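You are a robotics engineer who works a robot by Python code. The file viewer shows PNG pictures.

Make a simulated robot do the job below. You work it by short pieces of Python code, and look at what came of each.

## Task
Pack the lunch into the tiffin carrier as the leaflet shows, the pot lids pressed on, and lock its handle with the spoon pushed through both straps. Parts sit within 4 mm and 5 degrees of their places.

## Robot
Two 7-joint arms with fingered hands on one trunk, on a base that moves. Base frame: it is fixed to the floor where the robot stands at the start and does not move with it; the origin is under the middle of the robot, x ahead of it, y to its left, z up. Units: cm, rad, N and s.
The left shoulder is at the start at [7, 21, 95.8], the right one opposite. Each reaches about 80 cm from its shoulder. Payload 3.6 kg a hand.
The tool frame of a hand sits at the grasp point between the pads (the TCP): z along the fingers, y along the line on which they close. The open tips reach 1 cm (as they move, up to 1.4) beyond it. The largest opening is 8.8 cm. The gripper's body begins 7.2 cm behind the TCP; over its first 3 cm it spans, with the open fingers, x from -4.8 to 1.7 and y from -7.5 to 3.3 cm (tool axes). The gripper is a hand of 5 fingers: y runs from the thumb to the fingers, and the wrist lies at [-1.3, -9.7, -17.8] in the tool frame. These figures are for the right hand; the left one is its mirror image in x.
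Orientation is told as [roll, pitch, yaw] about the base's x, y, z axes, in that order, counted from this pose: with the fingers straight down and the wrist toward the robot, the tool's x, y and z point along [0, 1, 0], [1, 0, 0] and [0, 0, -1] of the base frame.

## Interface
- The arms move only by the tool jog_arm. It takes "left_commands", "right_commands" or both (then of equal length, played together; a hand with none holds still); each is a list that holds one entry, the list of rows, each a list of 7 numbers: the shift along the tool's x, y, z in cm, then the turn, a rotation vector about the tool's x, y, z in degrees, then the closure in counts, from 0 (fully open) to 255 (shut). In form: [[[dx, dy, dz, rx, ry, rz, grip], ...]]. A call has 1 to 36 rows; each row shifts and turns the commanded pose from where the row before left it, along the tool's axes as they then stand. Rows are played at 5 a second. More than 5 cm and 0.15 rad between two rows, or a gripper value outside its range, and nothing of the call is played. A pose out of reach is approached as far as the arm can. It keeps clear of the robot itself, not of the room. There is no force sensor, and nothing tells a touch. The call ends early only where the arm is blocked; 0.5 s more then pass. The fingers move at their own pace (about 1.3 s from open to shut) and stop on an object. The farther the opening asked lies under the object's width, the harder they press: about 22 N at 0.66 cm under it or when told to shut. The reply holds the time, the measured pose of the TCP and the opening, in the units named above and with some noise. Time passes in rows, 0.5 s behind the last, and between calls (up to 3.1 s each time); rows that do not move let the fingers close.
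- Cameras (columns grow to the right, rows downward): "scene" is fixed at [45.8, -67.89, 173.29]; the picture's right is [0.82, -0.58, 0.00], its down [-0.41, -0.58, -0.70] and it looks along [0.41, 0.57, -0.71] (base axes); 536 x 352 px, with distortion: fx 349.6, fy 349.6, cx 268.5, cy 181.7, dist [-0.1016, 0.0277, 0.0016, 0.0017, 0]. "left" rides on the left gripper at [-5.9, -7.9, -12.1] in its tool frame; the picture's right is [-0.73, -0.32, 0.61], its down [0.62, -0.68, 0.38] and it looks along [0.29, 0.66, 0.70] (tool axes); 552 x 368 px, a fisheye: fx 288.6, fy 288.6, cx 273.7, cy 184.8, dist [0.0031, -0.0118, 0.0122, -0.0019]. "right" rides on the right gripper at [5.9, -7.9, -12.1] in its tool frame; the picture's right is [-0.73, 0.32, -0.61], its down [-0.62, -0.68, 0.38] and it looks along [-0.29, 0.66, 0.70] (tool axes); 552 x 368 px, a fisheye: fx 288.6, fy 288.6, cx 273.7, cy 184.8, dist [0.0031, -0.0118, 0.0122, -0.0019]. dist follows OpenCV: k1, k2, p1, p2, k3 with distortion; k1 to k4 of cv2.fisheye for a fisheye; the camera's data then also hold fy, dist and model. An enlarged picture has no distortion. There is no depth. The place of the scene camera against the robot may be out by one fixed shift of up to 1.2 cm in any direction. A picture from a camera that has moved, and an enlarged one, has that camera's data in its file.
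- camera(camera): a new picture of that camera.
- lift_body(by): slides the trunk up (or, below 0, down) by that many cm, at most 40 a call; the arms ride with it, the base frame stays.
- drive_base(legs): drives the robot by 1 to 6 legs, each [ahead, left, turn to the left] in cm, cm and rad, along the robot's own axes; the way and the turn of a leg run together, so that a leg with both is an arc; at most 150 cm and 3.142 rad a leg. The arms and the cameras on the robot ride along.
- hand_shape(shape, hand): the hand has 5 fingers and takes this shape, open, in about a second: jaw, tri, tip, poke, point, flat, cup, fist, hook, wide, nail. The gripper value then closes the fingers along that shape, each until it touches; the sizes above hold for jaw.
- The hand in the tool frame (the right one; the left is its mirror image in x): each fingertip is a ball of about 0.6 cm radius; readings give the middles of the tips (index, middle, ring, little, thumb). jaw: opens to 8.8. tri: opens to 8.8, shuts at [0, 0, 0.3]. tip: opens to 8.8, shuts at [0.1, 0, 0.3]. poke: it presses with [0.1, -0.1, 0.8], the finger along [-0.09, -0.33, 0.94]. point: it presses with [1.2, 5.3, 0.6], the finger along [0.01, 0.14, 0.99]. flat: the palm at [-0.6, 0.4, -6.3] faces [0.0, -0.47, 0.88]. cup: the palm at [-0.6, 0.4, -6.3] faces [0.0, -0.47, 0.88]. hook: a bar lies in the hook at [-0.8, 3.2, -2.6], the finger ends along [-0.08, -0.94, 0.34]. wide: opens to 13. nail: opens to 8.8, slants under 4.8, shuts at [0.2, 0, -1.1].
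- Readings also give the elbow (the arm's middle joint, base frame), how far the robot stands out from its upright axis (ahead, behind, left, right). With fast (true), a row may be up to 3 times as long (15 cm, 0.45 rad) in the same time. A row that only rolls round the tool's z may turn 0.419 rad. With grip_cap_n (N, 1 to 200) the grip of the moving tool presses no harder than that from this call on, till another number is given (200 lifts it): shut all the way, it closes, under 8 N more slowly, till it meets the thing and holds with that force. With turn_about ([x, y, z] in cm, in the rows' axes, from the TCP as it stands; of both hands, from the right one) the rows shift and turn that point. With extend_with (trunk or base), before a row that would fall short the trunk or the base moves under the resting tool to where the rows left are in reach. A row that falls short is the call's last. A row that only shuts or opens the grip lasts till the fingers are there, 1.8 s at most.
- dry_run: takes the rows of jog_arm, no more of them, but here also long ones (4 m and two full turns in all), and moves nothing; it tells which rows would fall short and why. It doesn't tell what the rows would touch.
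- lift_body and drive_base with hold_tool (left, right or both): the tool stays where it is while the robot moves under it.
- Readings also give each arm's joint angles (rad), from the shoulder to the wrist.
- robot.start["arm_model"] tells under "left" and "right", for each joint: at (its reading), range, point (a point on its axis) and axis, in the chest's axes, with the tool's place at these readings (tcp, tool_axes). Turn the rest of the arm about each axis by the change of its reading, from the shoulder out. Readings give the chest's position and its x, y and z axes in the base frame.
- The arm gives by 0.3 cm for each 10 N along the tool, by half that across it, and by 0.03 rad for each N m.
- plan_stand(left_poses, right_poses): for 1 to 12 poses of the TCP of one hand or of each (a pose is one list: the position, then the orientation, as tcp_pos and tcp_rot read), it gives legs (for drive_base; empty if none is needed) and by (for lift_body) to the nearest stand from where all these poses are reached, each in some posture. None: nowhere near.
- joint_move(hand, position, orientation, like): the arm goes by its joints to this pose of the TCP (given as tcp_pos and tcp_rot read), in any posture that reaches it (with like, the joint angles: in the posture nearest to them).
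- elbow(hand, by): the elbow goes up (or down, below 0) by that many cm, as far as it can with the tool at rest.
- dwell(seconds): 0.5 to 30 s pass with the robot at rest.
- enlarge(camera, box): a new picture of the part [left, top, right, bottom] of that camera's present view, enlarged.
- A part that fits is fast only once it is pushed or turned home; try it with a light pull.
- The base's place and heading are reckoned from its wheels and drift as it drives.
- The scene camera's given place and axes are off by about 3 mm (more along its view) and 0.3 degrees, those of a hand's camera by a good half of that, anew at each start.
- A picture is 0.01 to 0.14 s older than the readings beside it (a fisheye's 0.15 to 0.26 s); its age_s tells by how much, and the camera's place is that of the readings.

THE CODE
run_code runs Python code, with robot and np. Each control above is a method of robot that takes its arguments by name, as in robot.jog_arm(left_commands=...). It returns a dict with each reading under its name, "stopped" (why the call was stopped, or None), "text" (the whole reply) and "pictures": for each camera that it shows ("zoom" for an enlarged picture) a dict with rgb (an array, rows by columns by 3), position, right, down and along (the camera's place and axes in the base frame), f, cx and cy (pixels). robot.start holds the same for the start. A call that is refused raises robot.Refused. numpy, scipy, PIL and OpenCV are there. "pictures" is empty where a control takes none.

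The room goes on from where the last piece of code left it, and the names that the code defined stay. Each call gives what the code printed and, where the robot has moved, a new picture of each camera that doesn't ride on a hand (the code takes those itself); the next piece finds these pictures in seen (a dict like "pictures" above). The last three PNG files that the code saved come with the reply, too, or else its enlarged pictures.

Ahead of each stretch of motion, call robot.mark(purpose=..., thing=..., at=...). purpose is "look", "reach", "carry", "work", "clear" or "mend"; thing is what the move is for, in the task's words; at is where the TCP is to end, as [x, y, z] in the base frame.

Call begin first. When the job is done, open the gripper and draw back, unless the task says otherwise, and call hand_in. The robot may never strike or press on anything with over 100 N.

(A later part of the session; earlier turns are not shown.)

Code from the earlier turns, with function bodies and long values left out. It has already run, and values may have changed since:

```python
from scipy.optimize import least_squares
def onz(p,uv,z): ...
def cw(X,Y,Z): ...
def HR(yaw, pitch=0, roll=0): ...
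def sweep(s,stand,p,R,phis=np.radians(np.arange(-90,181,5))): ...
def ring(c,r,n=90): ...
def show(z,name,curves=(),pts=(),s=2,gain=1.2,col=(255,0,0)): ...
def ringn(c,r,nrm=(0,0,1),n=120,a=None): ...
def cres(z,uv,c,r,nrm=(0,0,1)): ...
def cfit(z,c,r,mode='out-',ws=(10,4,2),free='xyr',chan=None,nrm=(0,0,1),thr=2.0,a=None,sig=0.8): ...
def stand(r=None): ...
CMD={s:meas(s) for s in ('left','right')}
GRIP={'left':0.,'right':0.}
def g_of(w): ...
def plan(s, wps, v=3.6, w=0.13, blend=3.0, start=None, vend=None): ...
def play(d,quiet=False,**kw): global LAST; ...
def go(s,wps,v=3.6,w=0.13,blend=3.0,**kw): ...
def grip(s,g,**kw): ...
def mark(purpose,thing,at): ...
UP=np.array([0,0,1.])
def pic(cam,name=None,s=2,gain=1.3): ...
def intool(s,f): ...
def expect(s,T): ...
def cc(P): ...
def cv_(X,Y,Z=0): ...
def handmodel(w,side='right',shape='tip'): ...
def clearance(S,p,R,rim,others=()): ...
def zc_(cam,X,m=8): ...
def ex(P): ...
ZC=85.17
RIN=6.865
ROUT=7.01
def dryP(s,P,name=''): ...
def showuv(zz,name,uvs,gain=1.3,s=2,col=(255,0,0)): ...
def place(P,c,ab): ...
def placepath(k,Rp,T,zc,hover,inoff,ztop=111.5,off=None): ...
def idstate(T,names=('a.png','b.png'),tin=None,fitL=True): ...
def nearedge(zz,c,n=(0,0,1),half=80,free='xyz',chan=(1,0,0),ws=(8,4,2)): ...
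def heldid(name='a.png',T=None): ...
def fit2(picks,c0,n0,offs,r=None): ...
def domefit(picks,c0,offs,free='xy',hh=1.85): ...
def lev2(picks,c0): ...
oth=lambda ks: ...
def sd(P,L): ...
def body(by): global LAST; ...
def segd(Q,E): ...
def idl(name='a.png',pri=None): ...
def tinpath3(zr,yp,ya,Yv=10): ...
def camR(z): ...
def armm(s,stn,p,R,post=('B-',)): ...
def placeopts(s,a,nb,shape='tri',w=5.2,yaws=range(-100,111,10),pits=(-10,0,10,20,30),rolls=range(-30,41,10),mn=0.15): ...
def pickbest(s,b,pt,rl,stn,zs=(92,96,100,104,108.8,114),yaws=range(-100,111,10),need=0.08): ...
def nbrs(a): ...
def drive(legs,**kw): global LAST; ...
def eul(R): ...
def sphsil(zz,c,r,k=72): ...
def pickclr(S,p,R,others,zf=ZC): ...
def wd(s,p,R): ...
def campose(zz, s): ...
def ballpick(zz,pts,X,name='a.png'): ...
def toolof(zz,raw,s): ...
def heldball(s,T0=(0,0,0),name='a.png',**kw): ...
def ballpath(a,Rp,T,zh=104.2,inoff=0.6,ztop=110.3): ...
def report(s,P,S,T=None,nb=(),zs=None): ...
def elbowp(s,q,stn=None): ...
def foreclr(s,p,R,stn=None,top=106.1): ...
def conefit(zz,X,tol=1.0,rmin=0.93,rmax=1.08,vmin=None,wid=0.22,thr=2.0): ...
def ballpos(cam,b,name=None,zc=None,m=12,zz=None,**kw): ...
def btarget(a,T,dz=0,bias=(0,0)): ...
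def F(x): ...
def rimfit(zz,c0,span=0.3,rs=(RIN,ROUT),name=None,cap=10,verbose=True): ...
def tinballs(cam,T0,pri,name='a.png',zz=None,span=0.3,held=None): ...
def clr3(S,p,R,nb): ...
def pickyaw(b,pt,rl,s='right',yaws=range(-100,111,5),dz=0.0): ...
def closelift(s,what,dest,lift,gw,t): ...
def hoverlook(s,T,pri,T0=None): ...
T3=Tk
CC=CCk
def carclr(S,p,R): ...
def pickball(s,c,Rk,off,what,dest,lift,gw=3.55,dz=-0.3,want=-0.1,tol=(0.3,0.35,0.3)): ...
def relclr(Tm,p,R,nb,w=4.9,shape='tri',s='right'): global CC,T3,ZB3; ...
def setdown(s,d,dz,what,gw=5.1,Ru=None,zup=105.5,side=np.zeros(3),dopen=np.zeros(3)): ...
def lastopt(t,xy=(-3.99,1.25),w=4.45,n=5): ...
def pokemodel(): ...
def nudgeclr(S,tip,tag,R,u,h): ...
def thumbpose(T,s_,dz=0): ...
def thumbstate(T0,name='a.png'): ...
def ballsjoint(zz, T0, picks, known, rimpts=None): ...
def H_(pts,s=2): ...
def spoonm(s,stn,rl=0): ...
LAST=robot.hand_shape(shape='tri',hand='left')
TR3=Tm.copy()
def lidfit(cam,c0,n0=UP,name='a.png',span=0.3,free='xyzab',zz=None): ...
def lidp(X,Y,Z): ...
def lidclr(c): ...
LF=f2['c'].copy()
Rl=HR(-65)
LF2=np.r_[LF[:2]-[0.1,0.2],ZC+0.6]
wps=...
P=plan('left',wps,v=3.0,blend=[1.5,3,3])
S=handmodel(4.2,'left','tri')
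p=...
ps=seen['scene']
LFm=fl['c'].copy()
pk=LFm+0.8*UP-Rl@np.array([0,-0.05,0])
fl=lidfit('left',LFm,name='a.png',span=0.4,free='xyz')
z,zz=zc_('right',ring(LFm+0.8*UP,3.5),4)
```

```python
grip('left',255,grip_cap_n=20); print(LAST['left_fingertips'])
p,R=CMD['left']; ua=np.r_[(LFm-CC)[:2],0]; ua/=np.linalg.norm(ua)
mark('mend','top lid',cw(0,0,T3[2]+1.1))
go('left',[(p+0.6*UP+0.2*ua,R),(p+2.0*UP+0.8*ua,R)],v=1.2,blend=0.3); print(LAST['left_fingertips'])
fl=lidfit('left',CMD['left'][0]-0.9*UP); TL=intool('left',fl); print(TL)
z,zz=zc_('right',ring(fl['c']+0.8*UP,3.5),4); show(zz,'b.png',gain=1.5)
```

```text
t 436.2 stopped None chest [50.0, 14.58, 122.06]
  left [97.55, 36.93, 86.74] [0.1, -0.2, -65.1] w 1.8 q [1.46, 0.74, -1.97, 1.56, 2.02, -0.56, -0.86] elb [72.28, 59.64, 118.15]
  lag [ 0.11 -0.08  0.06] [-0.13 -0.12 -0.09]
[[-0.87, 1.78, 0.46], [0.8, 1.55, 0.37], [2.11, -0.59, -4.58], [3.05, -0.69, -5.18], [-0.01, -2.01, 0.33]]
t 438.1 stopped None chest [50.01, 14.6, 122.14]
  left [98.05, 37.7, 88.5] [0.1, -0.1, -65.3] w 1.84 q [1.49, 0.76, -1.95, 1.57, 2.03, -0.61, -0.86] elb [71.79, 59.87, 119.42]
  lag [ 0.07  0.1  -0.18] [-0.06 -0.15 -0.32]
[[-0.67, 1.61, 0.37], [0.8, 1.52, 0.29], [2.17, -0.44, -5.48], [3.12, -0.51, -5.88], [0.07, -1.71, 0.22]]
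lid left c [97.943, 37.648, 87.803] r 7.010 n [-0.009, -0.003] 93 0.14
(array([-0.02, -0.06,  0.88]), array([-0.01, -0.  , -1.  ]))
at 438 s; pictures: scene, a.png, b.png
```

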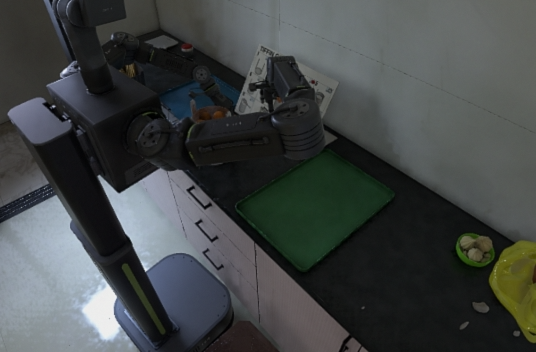

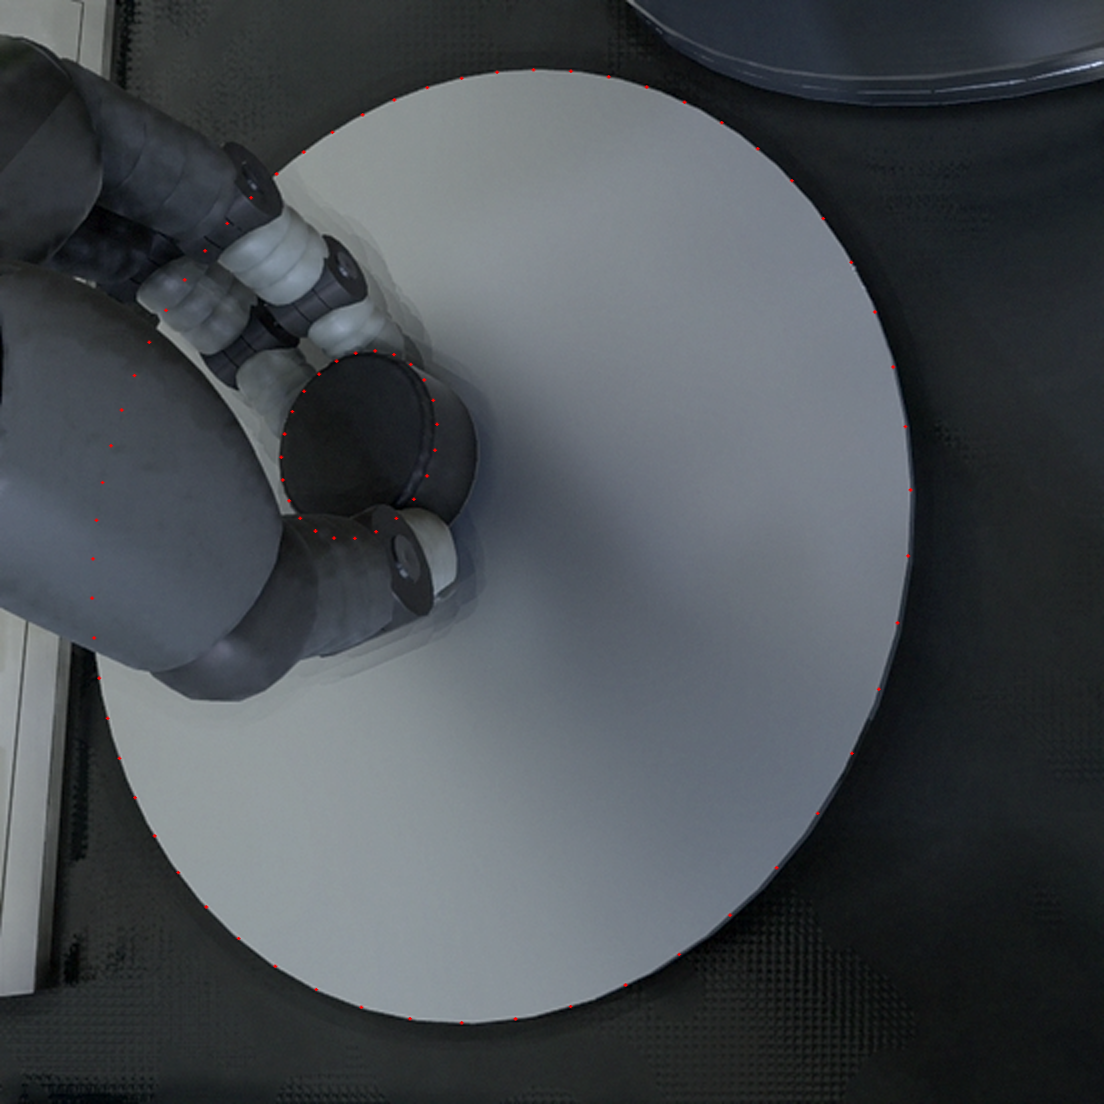

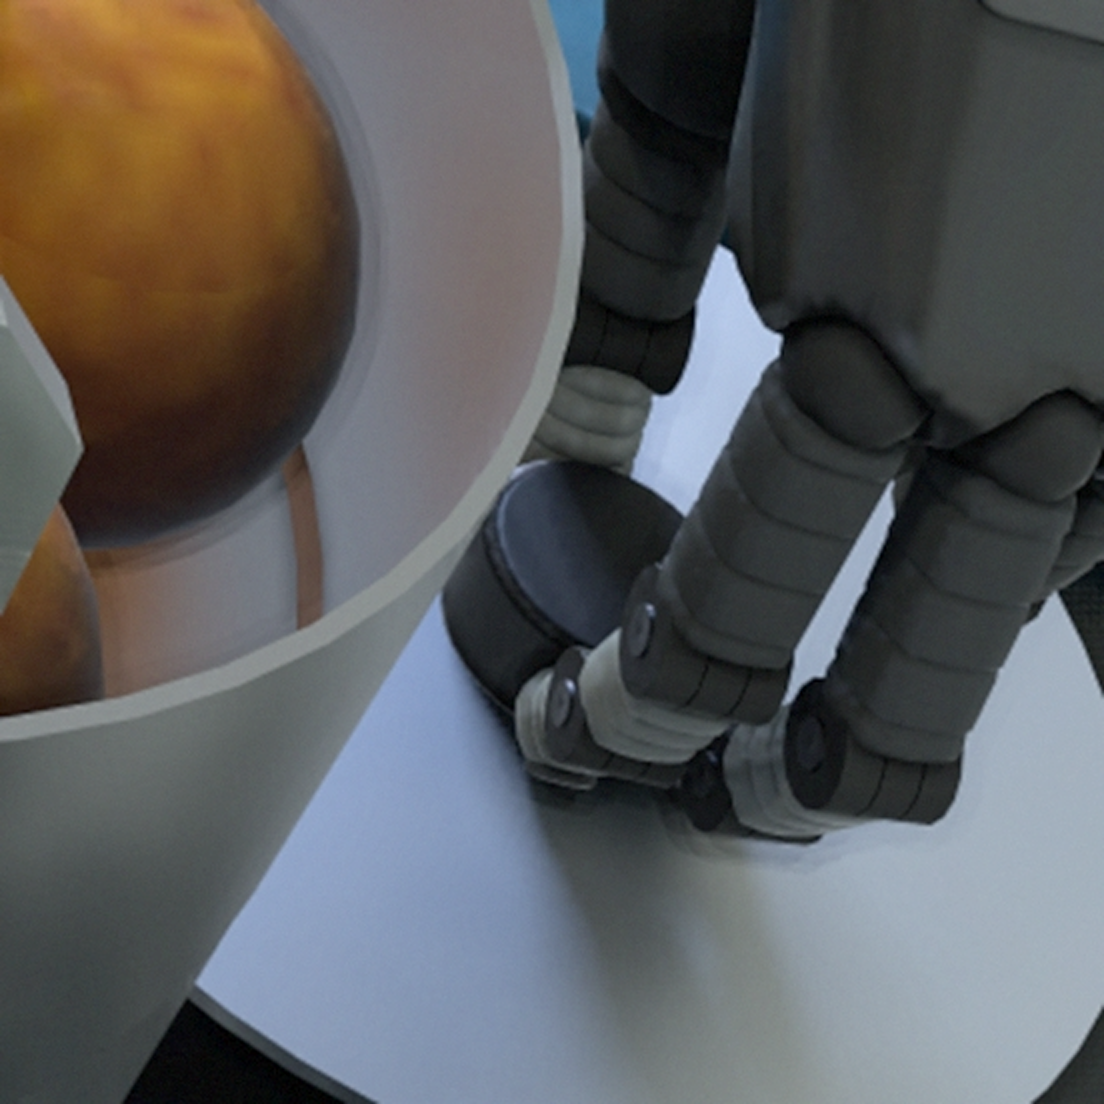

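```python
LAST=robot.dwell(seconds=3); print(LAST['left_grip_width'],LAST['left_fingertips'])
fl=lidfit('left',*expect('left',TL),name=None); print(intool('left',fl),TL)
```

```text
1.82 [[-0.67, 1.61, 0.37], [0.8, 1.52, 0.29], [2.17, -0.44, -5.48], [3.12, -0.51, -5.88], [0.07, -1.71, 0.22]]
lid left c [97.959, 37.65, 87.801] r 7.010 n [-0.009, -0.002] 93 0.14
(array([ 0.  , -0.06,  0.88]), array([-0.01, -0.  , -1.  ])) (array([-0.02, -0.06,  0.88]), array([-0.01, -0.  , -1.  ]))
at 441 s; pictures: scene, 1270_zoom.png
```

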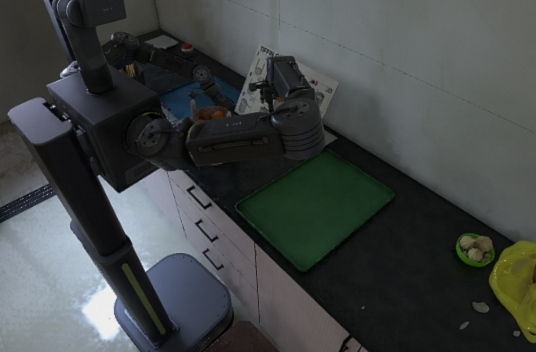

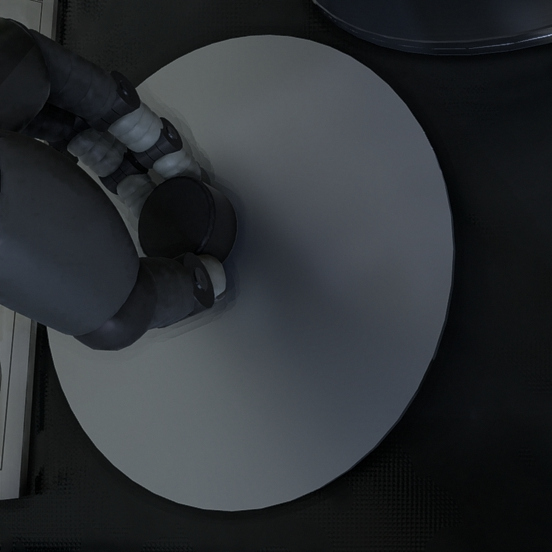

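```python
p,R=CMD['left']
P=plan('left',[(p+4*UP+0.8*ua,R),(np.r_[(p+0.8*ua)[:2],105.6],R)],v=2.0,blend=1)
print(len(P),cc(P[-1][0]))
if dryP('left',P):
    play({'left':P}); print(LAST['left_fingertips'])
    fl=lidfit('left',*expect('left',TL)); print(intool('left',fl))
    fr=lidfit('right',*expect('left',TL),name='b.png',span=0.5); print(cc(fl['c']),cc(fr['c']))
```

```text
10 [ -6.02  15.01 105.6 ]
dry  every row is in reach
t 443.5 stopped None chest [50.1, 14.67, 121.86]
  left [98.49, 38.25, 105.65] [0.1, -0.1, -65.3] w 1.82 q [1.84, 0.84, -1.89, 1.68, 2.14, -0.9, -0.7] elb [69.51, 61.81, 127.04]
  lag [-0.04  0.07  0.05] [-0.06 -0.15 -0.32]
[[-0.67, 1.61, 0.37], [0.79, 1.36, 0.35], [2.17, -0.44, -5.48], [3.12, -0.51, -5.88], [-0.07, -1.68, 0.18]]
lid left c [98.492, 38.22, 104.715] r 7.010 n [-0.007, -0.002] 72 0.23
(array([-0.02, -0.05,  0.88]), array([-0.01, -0.  , -1.  ]))
lid right c [98.584, 38.177, 104.259] r 7.010 n [-0.012, -0.02] 82 0.27
[ -6.07  14.99 104.72] [ -6.    15.06 104.26]
at 443 s; pictures: scene, a.png, b.png
```

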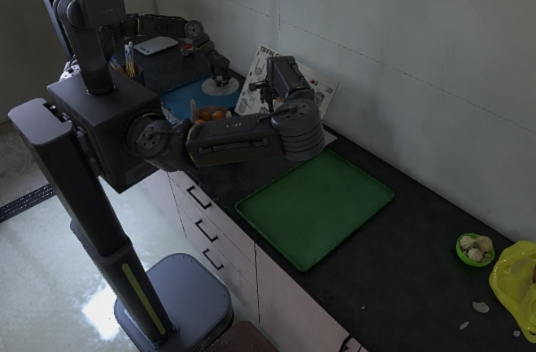

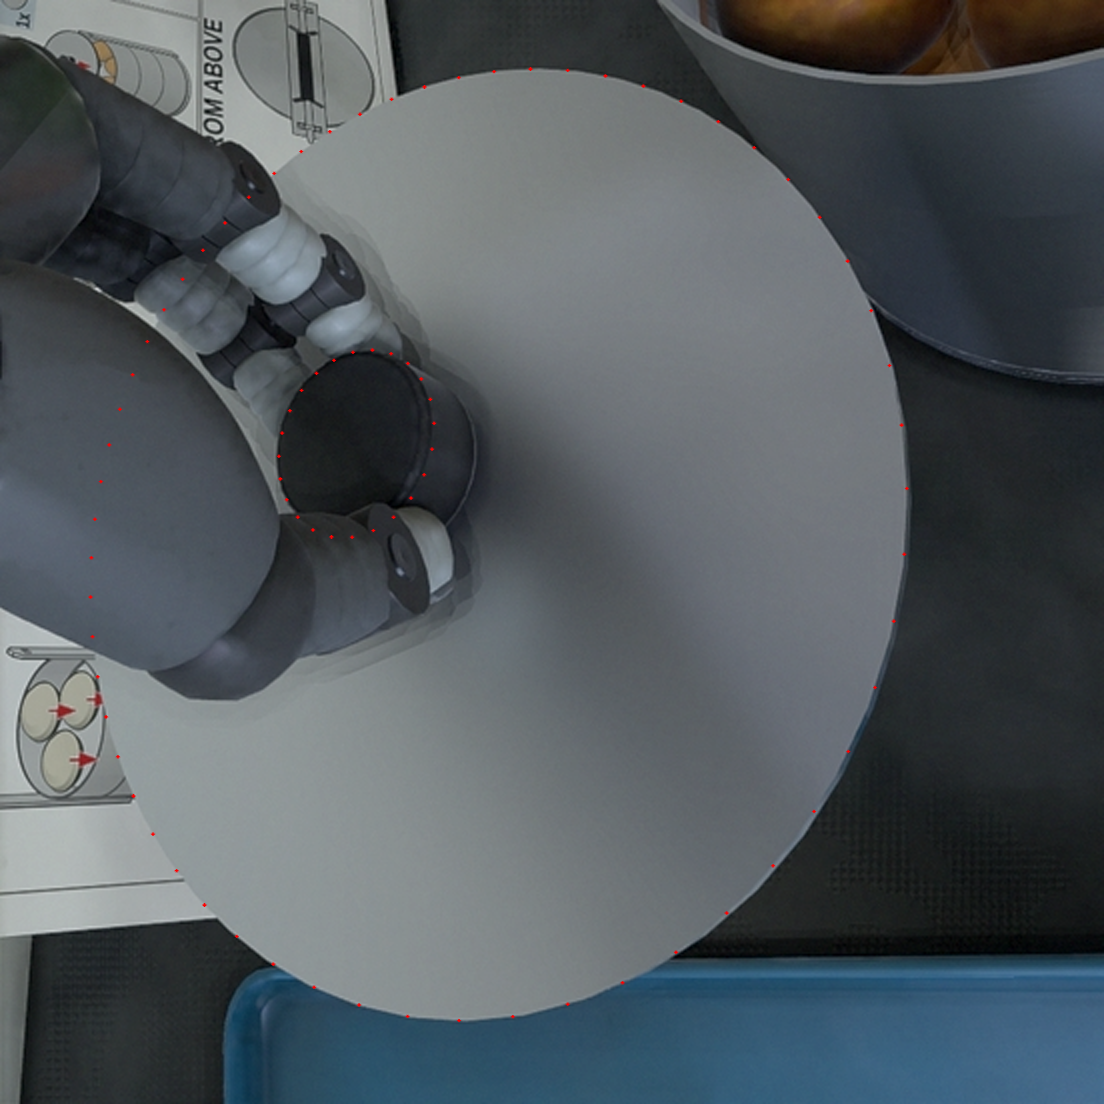

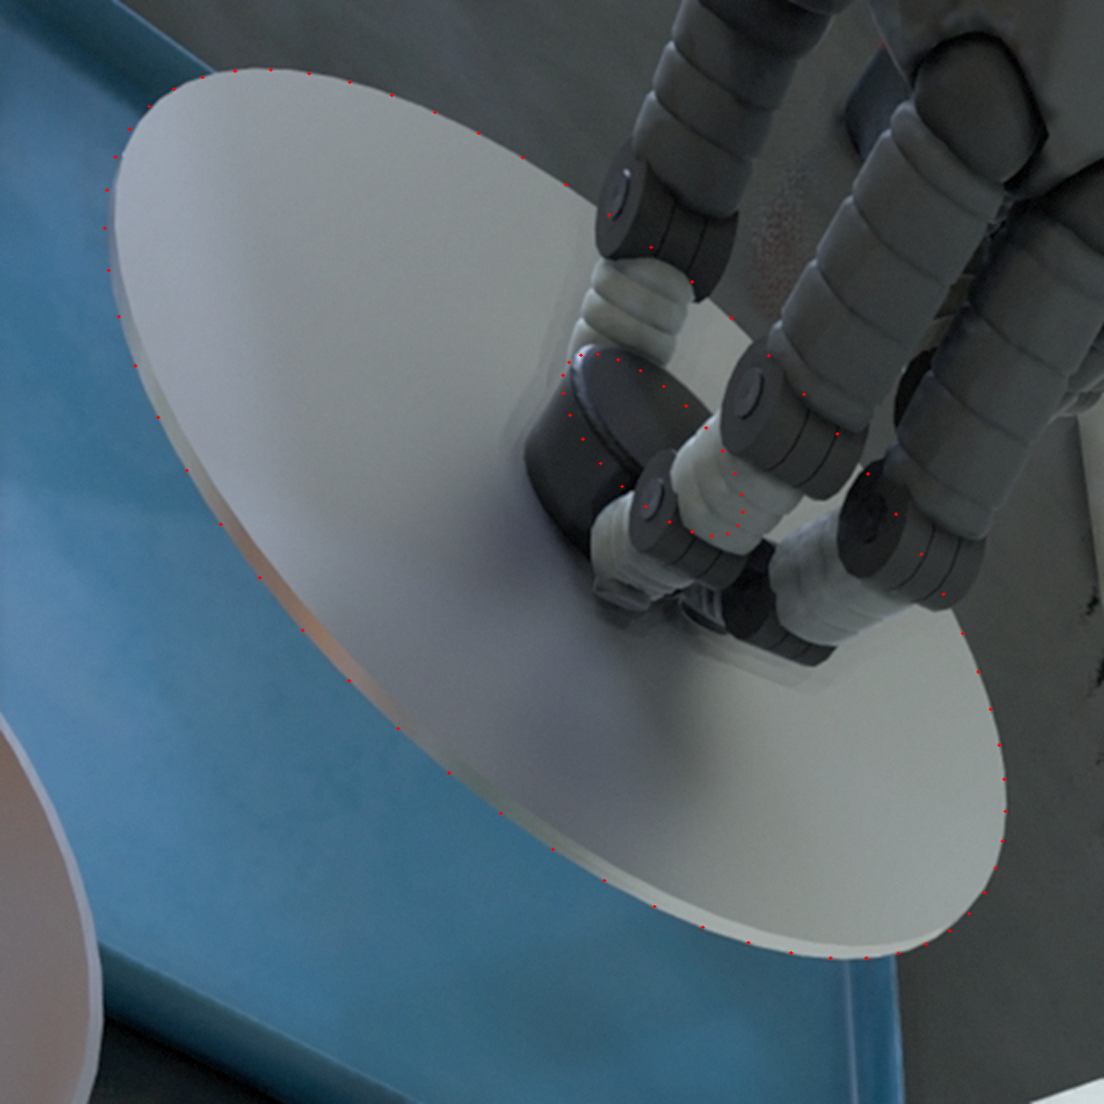

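```python
wps=[(lidp(-0.8,10.0,104.5),Rl),(lidp(0,7.2,104.1),Rl),(lidp(0,4.2,103.6),Rl,None,1.2)]
P=plan('left',wps,v=2.0,blend=2.5); S=handmodel(2.3,'left','tri')
for p,R,g in P:
    c=p+R@TL[0]; print(cc(c).round(1),np.round(lidclr(c),2),'strap %.1f'%clearance(S,p,R,T3[2])['strap'][0],'m %.2f'%armm('left',stand(),p,R))
if dryP('left',P):
    play({'left':P}); print(LAST['left_fingertips'])
    z,zl=zc_('left',np.r_[ring(T3,8),ring(expect('left',TL)[0],7.4)],6)
    fl=lidfit('left',*expect('left',TL),zz=zl,name=None); print(intool('left',fl))
    z,zr=zc_('right',np.r_[ring(T3,8),ring(expect('left',TL)[0],7.4)],6)
    cl=rimfit(zl,T3); cr=rimfit(zr,TR3)
    show(zl,'a.png',[ringn(fl['c'],7.01,fl['n'])[::2],ring(cl,RIN)[::2],ring(cl,ROUT)[::2]],gain=1.3)
    show(zr,'b.png',[ring(cr,RIN)[::2],ring(cr,ROUT)[::2]],gain=1.3)
    print(cc(fl['c']),cc(cl),cc(cr))
```

```text
[ -5.4  14.3 104.7] [6.33 2.54] strap 12.5 m 0.56
[ -4.1  13.1 104.6] [5.39 2.49] strap 11.2 m 0.59
[ -2.7  11.8 104.6] [4.62 2.43] strap 10.1 m 0.61
[ -1.4  10.6 104.5] [4.08 2.37] strap 9.1 m 0.63
[ -0.5   9.  104.4] [3.35 2.2 ] strap 7.9 m 0.64
[ -0.1   7.4 104.1] [2.46 1.97] strap 6.5 m 0.58
[ -0.    6.1 103.9] [1.75 1.76] strap 5.4 m 0.53
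[  0.    5.  103.7] [1.19 1.58] strap 4.7 m 0.48
[  0.    4.2 103.6] [0.86 1.45] strap 4.2 m 0.45
dry  every row is in reach
t 445.8 stopped None chest [49.95, 14.62, 122.08]
  left [91.22, 28.08, 104.34] [-0.1, -0.2, -65.1] w 1.82 q [1.95, 0.76, -2.02, 2.06, 1.85, -0.64, -0.19] elb [70.63, 59.99, 129.86]
  lag [-0.12 -0.   -0.14] [-0.2   0.03 -0.09]
[[-0.67, 1.61, 0.37], [0.79, 1.36, 0.35], [2.17, -0.44, -5.48], [3.12, -0.51, -5.88], [-0.07, -1.68, 0.18]]
lid left c [91.293, 28.111, 103.589] r 7.010 n [-0.014, -0.001] 80 0.22
(array([-0.03, -0.05,  0.89]), array([-0.01, -0.01, -1.  ]))
rim [ 87.61  26.35 101.57] score 0.84
rim [ 87.78  26.66 101.36] score 1.07
[  0.02   4.18 103.59] [  0.05   0.1  101.57] [ -0.16   0.39 101.36]
at 446 s; pictures: scene, a.png, b.png
```

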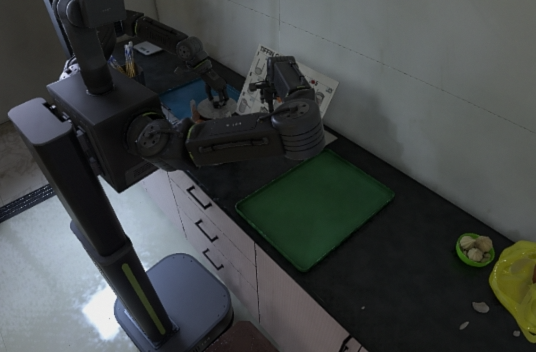

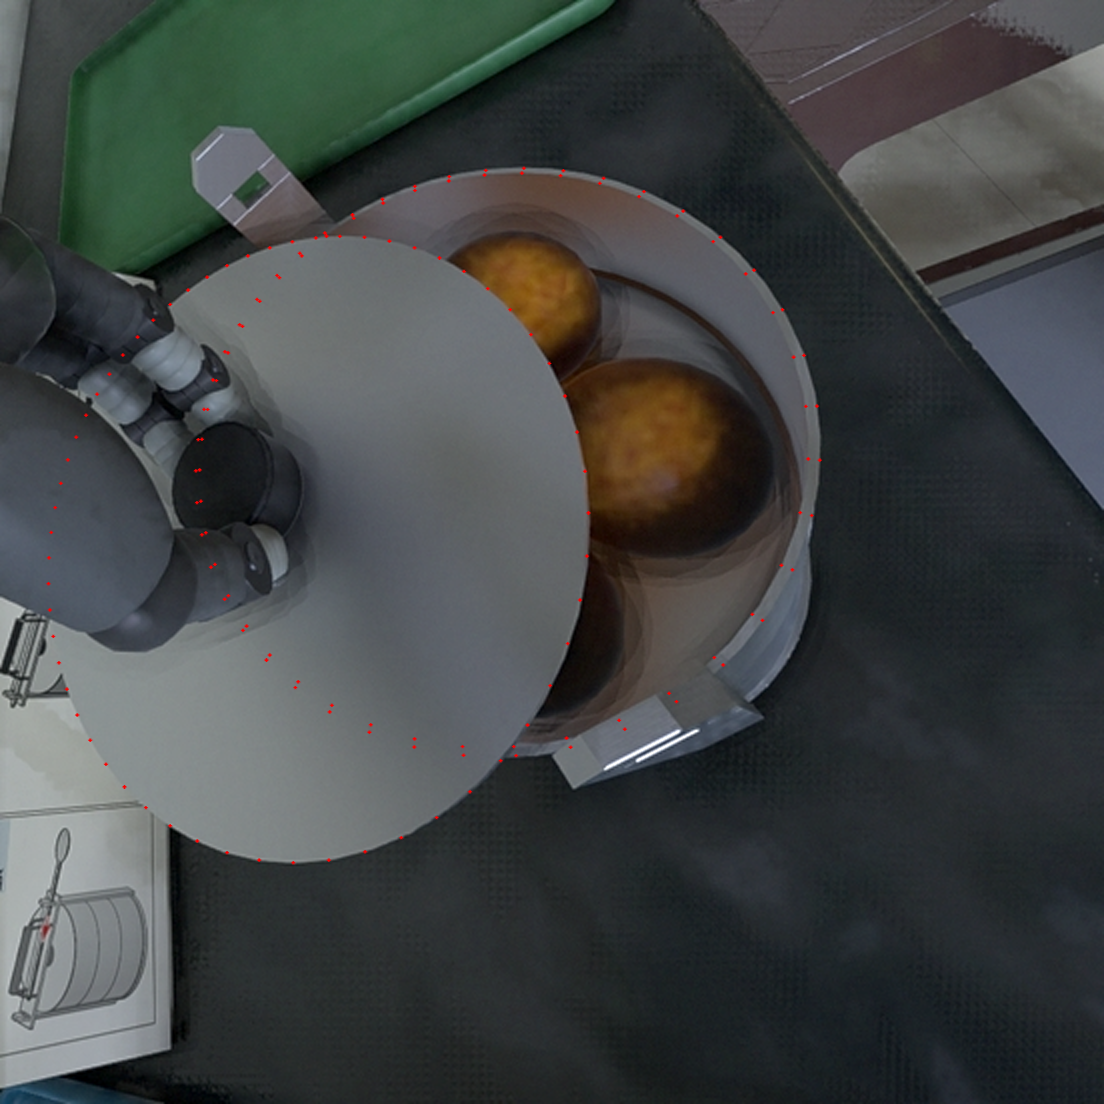

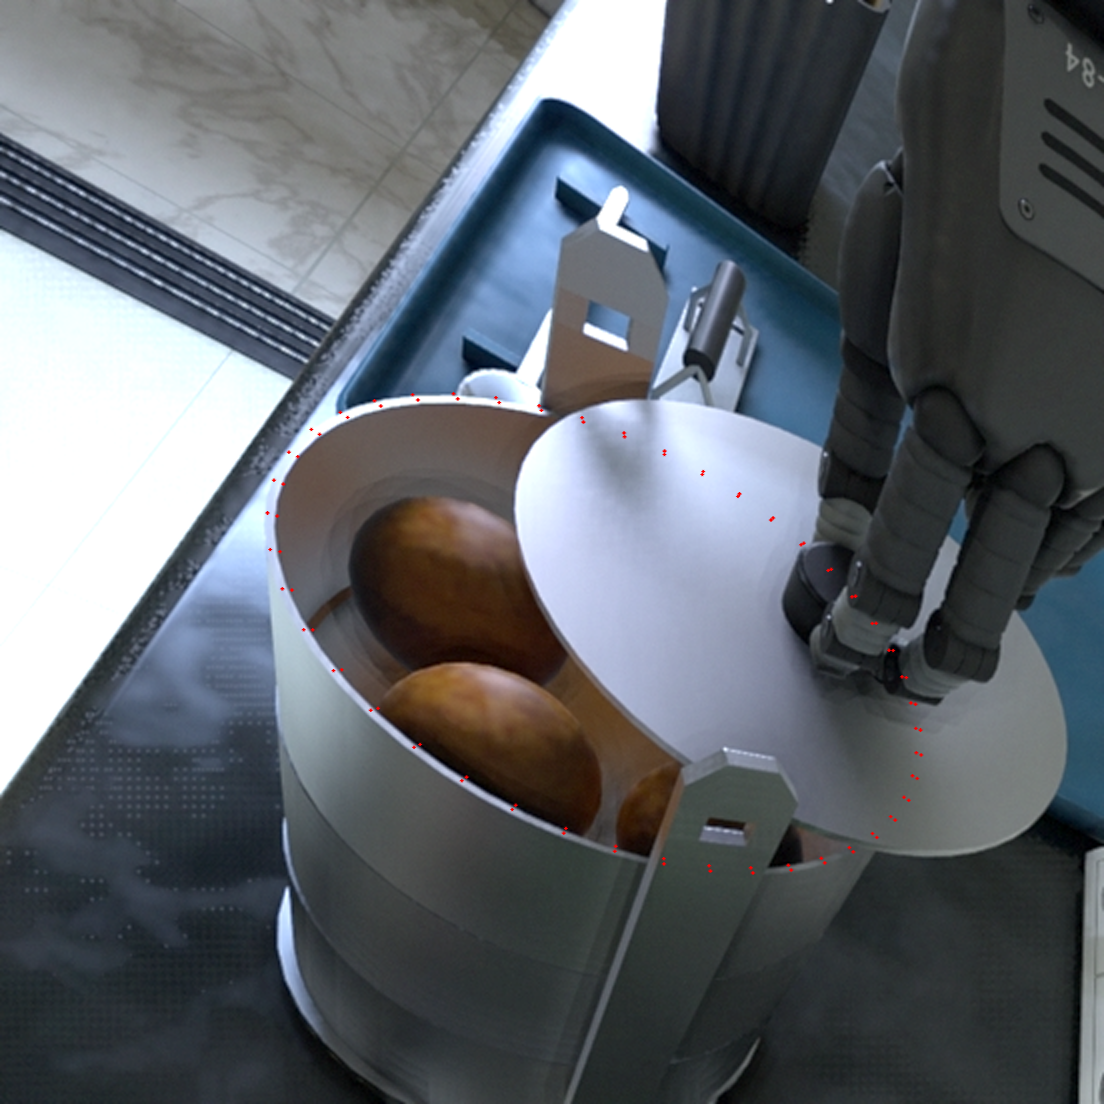

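```python
zS1l,zS1r=zl,zr; cS1l,cS1r=cl.copy(),cr.copy()
TL=intool('left',fl); c=cc(cl)
wps=[(lidp(c[0],2.0,103.0),Rl),(lidp(c[0],c[1],102.75),Rl,None,0.6)]
go('left',wps,v=1.0,blend=0.8)
z,zl=zc_('left',ring(T3+0.6*UP,8.2),6)
fl=lidfit('left',*expect('left',TL),zz=zl,name=None); print(intool('left',fl))
z,zr=zc_('right',ring(T3+0.3*UP,8.0),6)
show(zl,'a.png',[ringn(fl['c'],7.01,fl['n'])[::2],ring(cl,ROUT)[::2]],gain=1.3)
show(zr,'b.png',[ring(cr,ROUT)[::2]],gain=1.3)
```

```text
t 447.4 stopped None chest [49.93, 14.6, 122.03]
  left [87.65, 26.28, 103.56] [-0.1, -0.2, -65.1] w 1.82 q [2.02, 0.74, -2.09, 2.2, 1.7, -0.56, 0.02] elb [70.56, 59.36, 131.22]
  lag [-0.01 -0.04 -0.08] [-0.2   0.03 -0.09]
lid left c [87.604, 26.354, 102.742] r 7.010 n [-0.015, -0.0] 84 0.32
(array([-0.04, -0.06,  0.9 ]), array([-0.01, -0.01, -1.  ]))
at 447 s; pictures: scene, a.png, b.png
```

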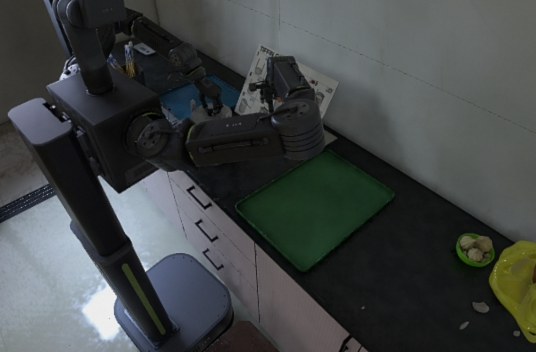

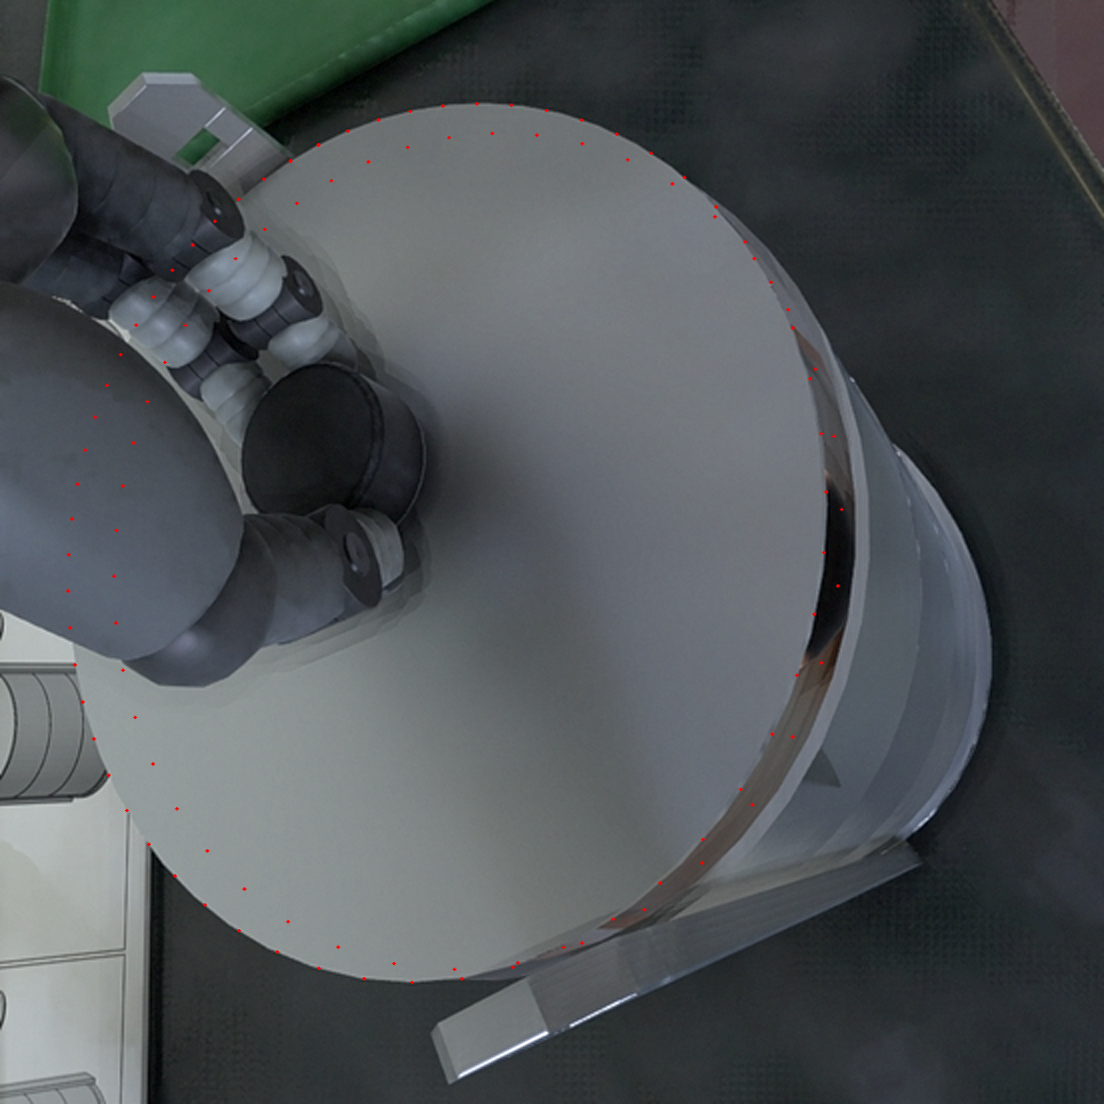

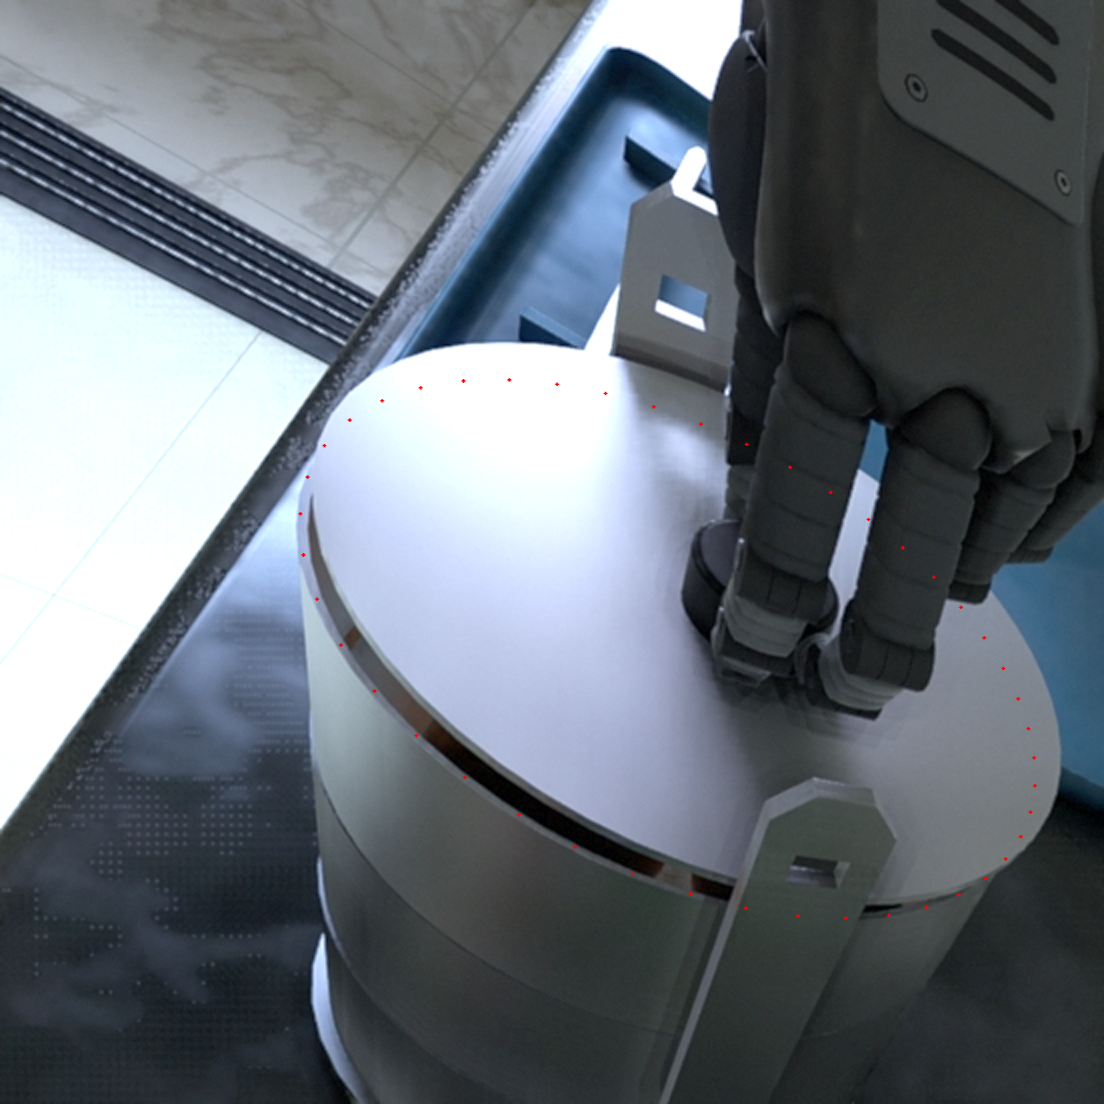

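```python
rimL_out=H_([(870,520),(866,460),(857,400),(868,580),(855,650),(830,718),(790,792),(750,846)])
rimL_in=H_([(856,520),(853,460),(845,405),(854,580),(841,645),(816,712),(778,783),(740,835)])
for zfix in (None,101.57):
    o=least_squares(lambda x:np.r_[cres(zl,rimL_out,np.r_[x[:2],x[2] if zfix is None else zfix],ROUT),cres(zl,rimL_in,np.r_[x[:2],x[2] if zfix is None else zfix],RIN)],cl); print(cc(o.x),o.fun.std())
cl2=rimfit(zl,cl+cv_(0,-0.3),span=0.2); print(cc(cl2),cc(fl['c']))
cr2=rimfit(zr,cr,span=0.1)
# lid's top edge in right picture
lt=H_([(400,358),(440,346),(480,342),(530,343),(580,348),(360,386),(330,420),(1060,760),(1054,700),(1035,655),(1005,610),(1052,808),(1025,845),(990,868),(940,888),(316,500),(330,565),(360,625),(420,700),(500,773),(600,835),(700,872)])
o=least_squares(lambda x:cres(zr,lt,x,7.01,fl['n']),cr+1.2*UP); print(cc(o.x),o.fun.round(1)); lr=o.x
print('right: lid-rim',(cc(lr)-cc(cr2)).round(2),' left:',(cc(fl['c'])-cc(cl2)).round(2))
show(zl,'a.png',[ringn(fl['c'],7.01,fl['n'])[::2],ring(cl2,ROUT)[::2],ring(cl2,RIN)[::2]],gain=1.3)
show(zr,'b.png',[ring(cr2,ROUT)[::2],ringn(lr,7.01,fl['n'])[::2]],gain=1.1)
```

```text
[ -0.18  -0.25 102.16] 0.3045873795302043
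[ -0.09  -0.21 101.57] 0.44914302457305455
rim [ 87.33  26.44 101.48] score 0.60
[ -0.15  -0.11 101.48] [  0.04   0.1  102.74]
rim [ 87.82  26.41 101.68] score 0.67
[  0.15   0.5  102.53] [ 0.8  1.1  1.   0.9  1.3 -0.6 -0.9 -0.7  0.5  0.4 -0.4  0.2 -0.4 -1.4 -0.8 -2.1 -1.7 -0.9 -0.   1.9  2.8  1.4]
right: lid-rim [0.07 0.19 0.85]  left: [0.19 0.21 1.26]
at 447 s; pictures: a.png, b.png
```

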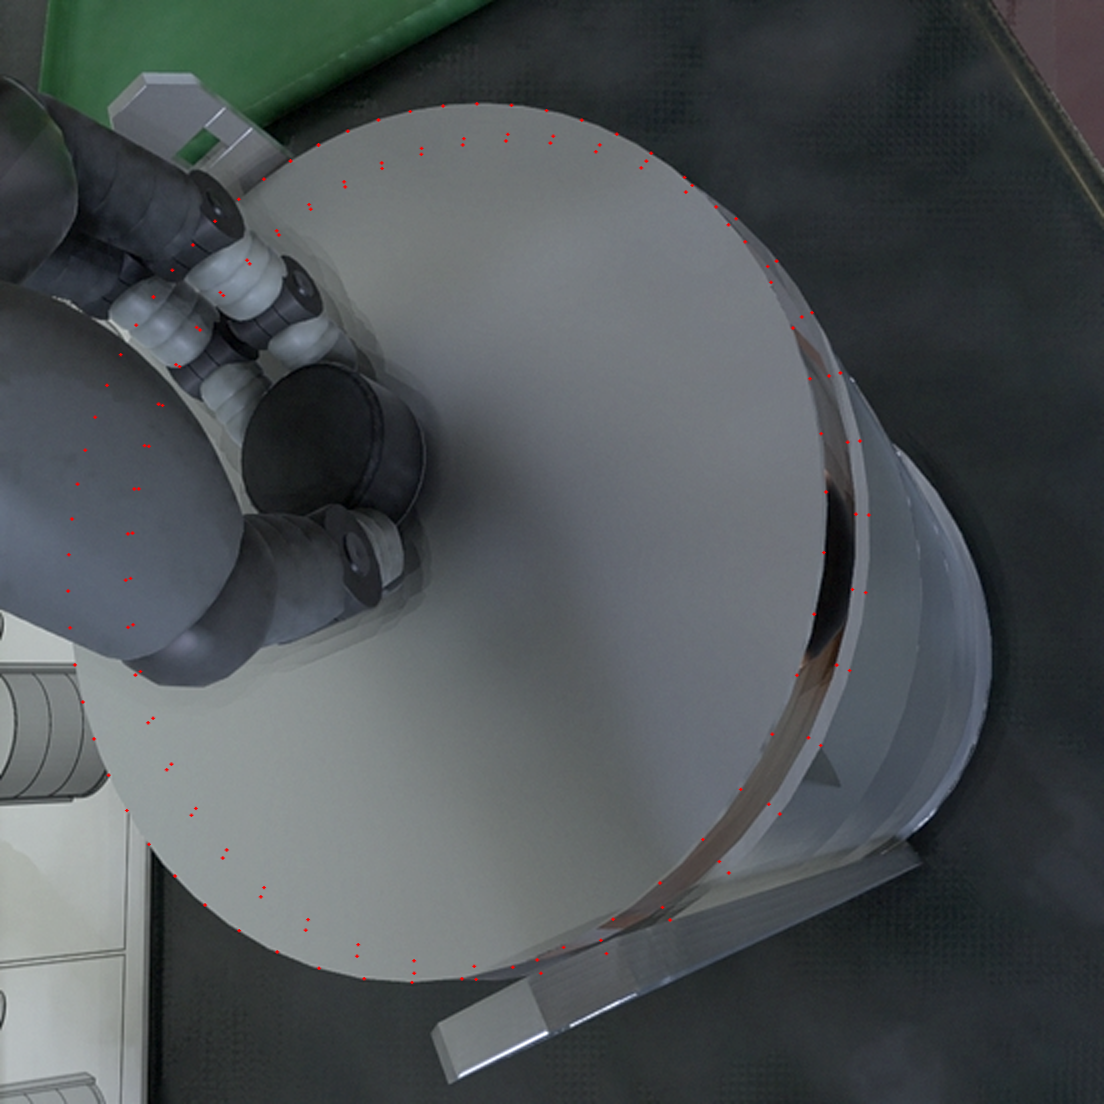

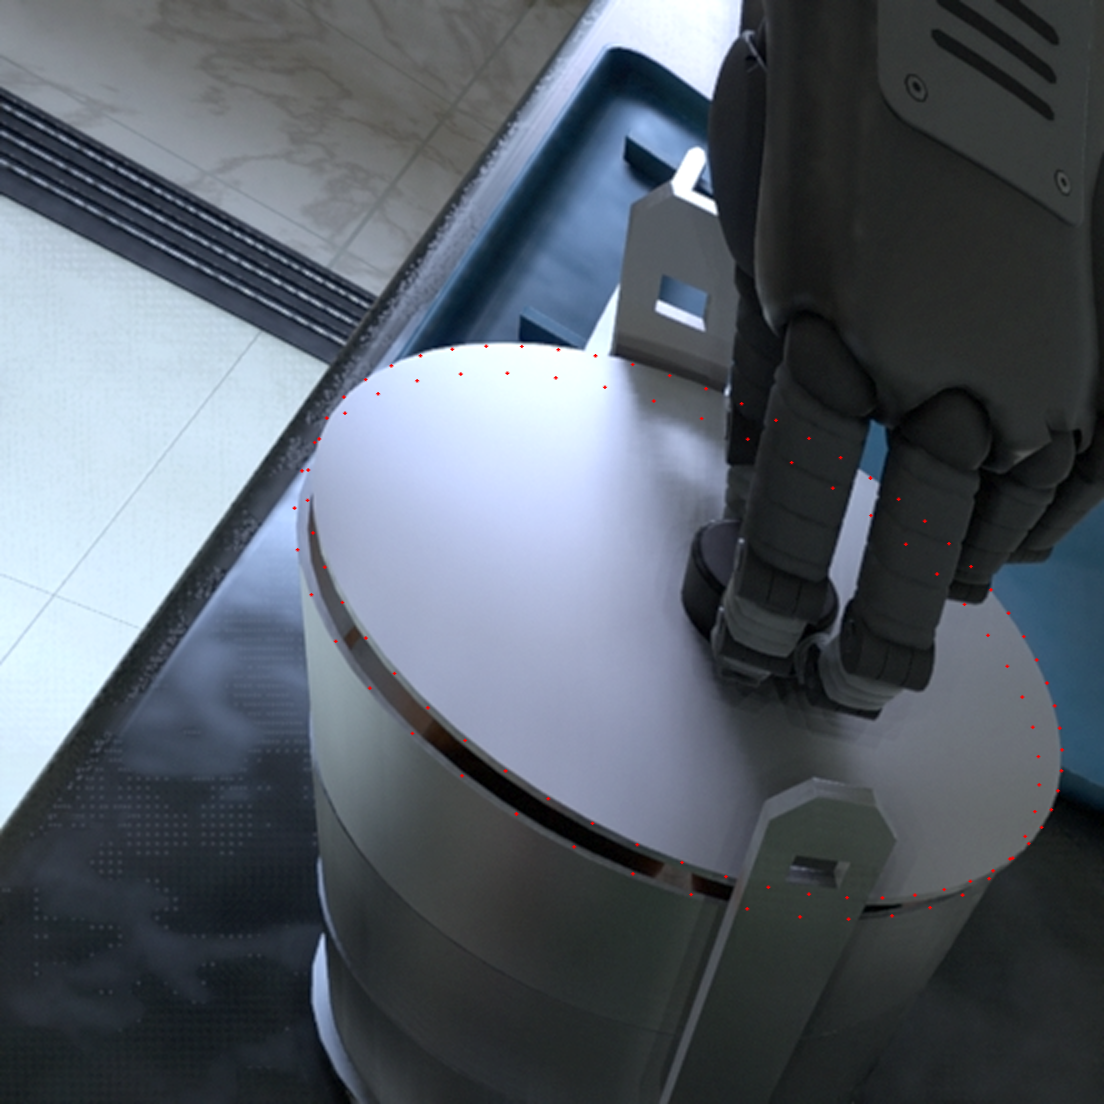

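```python
def edgepts(zz,c,r,n=UP,mode='out-',w=3,thr=1.2,a=None):
    return cfit(zz,c,r,mode=mode,ws=(w,),free='xyz',nrm=n,sig=0.9,thr=thr,a=a)['uv']
rimR_out=H_([(299,520),(303,560),(317,600),(342,646),(375,691),(417,735),(466,777),(520,815),(576,847),(634,873),(692,894),(890,916),(927,907),(958,894)])
def J(x):
    a,b,d=x[:3],x[3:6],x[6:9]; n=np.r_[x[9:11],1]; n2=np.r_[x[11:13],1]
    return np.r_[cres(zl,rimL_out,a,ROUT),cres(zl,rimL_in,a,RIN),0.5*cres(zl,fl['uv'],a+d,7.01,n),cres(zr,rimR_out,b,ROUT),cres(zr,lt,b+d,7.01,n2),(b-cr)/0.1*0.5,(a[2]-101.57)/0.2*0.5,(n-n2)[:2]/0.01*0.5]
o=least_squares(J,np.r_[cl2,cr,0,0,1.2,0,0,0,0]); x=o.x; print(cc(x[:3]),cc(x[3:6]),'d',(cc(CC+x[6:9])).round(2),x[9:].round(3),o.fun.std())
print(np.sqrt(np.diag(np.linalg.inv(o.jac.T@o.jac))).round(3)*0.5)
dl=x[6:9].copy()
```

```text
[ -0.14  -0.18 101.7 ] [ -0.22   0.35 101.31] d [0.18 0.26 1.05] [-0.01 -0.01 -0.01 -0.03] 0.47737682737369813
[0.01 0.01 0.03 0.01 0.02 0.04 0.01 0.01 0.02 0.   0.   0.   0.  ]
at 447 s; pictures: none, as the robot has not moved
```

```python
p,R=CMD['left']; g=GRIP['left']
d=cv_(-0.16,-0.27,-0.3)
play({'left':[(p+d*np.array([0.7,0.7,0.4]),R,g),(p+d,R,g)]})
z,zl=zc_('left',ring(T3+0.6*UP,8.2),6)
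fl=lidfit('left',*expect('left',TL),zz=zl,name=None); print(intool('left',fl))
z,zr=zc_('right',ring(T3+0.3*UP,8.0),6)
a_,b_=x[:3],x[3:6]; dp=dl+d
show(zl,'a.png',[ringn(fl['c'],7.01,fl['n'])[::2],ring(a_,ROUT)[::2]],gain=1.3)
show(zr,'b.png',[ring(b_,ROUT)[::2],ringn(b_+dp,7.01,np.r_[x[11:13],1])[::2]],gain=1.1)
```

```text
t 448.2 stopped None chest [49.93, 14.61, 122.03]
  left [87.28, 26.26, 103.34] [-0.2, -0.2, -65.1] w 1.82 q [2.01, 0.74, -2.1, 2.22, 1.68, -0.56, 0.04] elb [70.84, 59.62, 131.05]
  lag [-0.07 -0.09  0.  ] [-0.25  0.14 -0.09]
lid left c [87.313, 26.383, 102.447] r 7.010 n [-0.008, -0.002] 79 0.23
(array([-0.02, -0.04,  0.89]), array([-0.01, -0.  , -1.  ]))
at 448 s; pictures: scene, a.png, b.png
```

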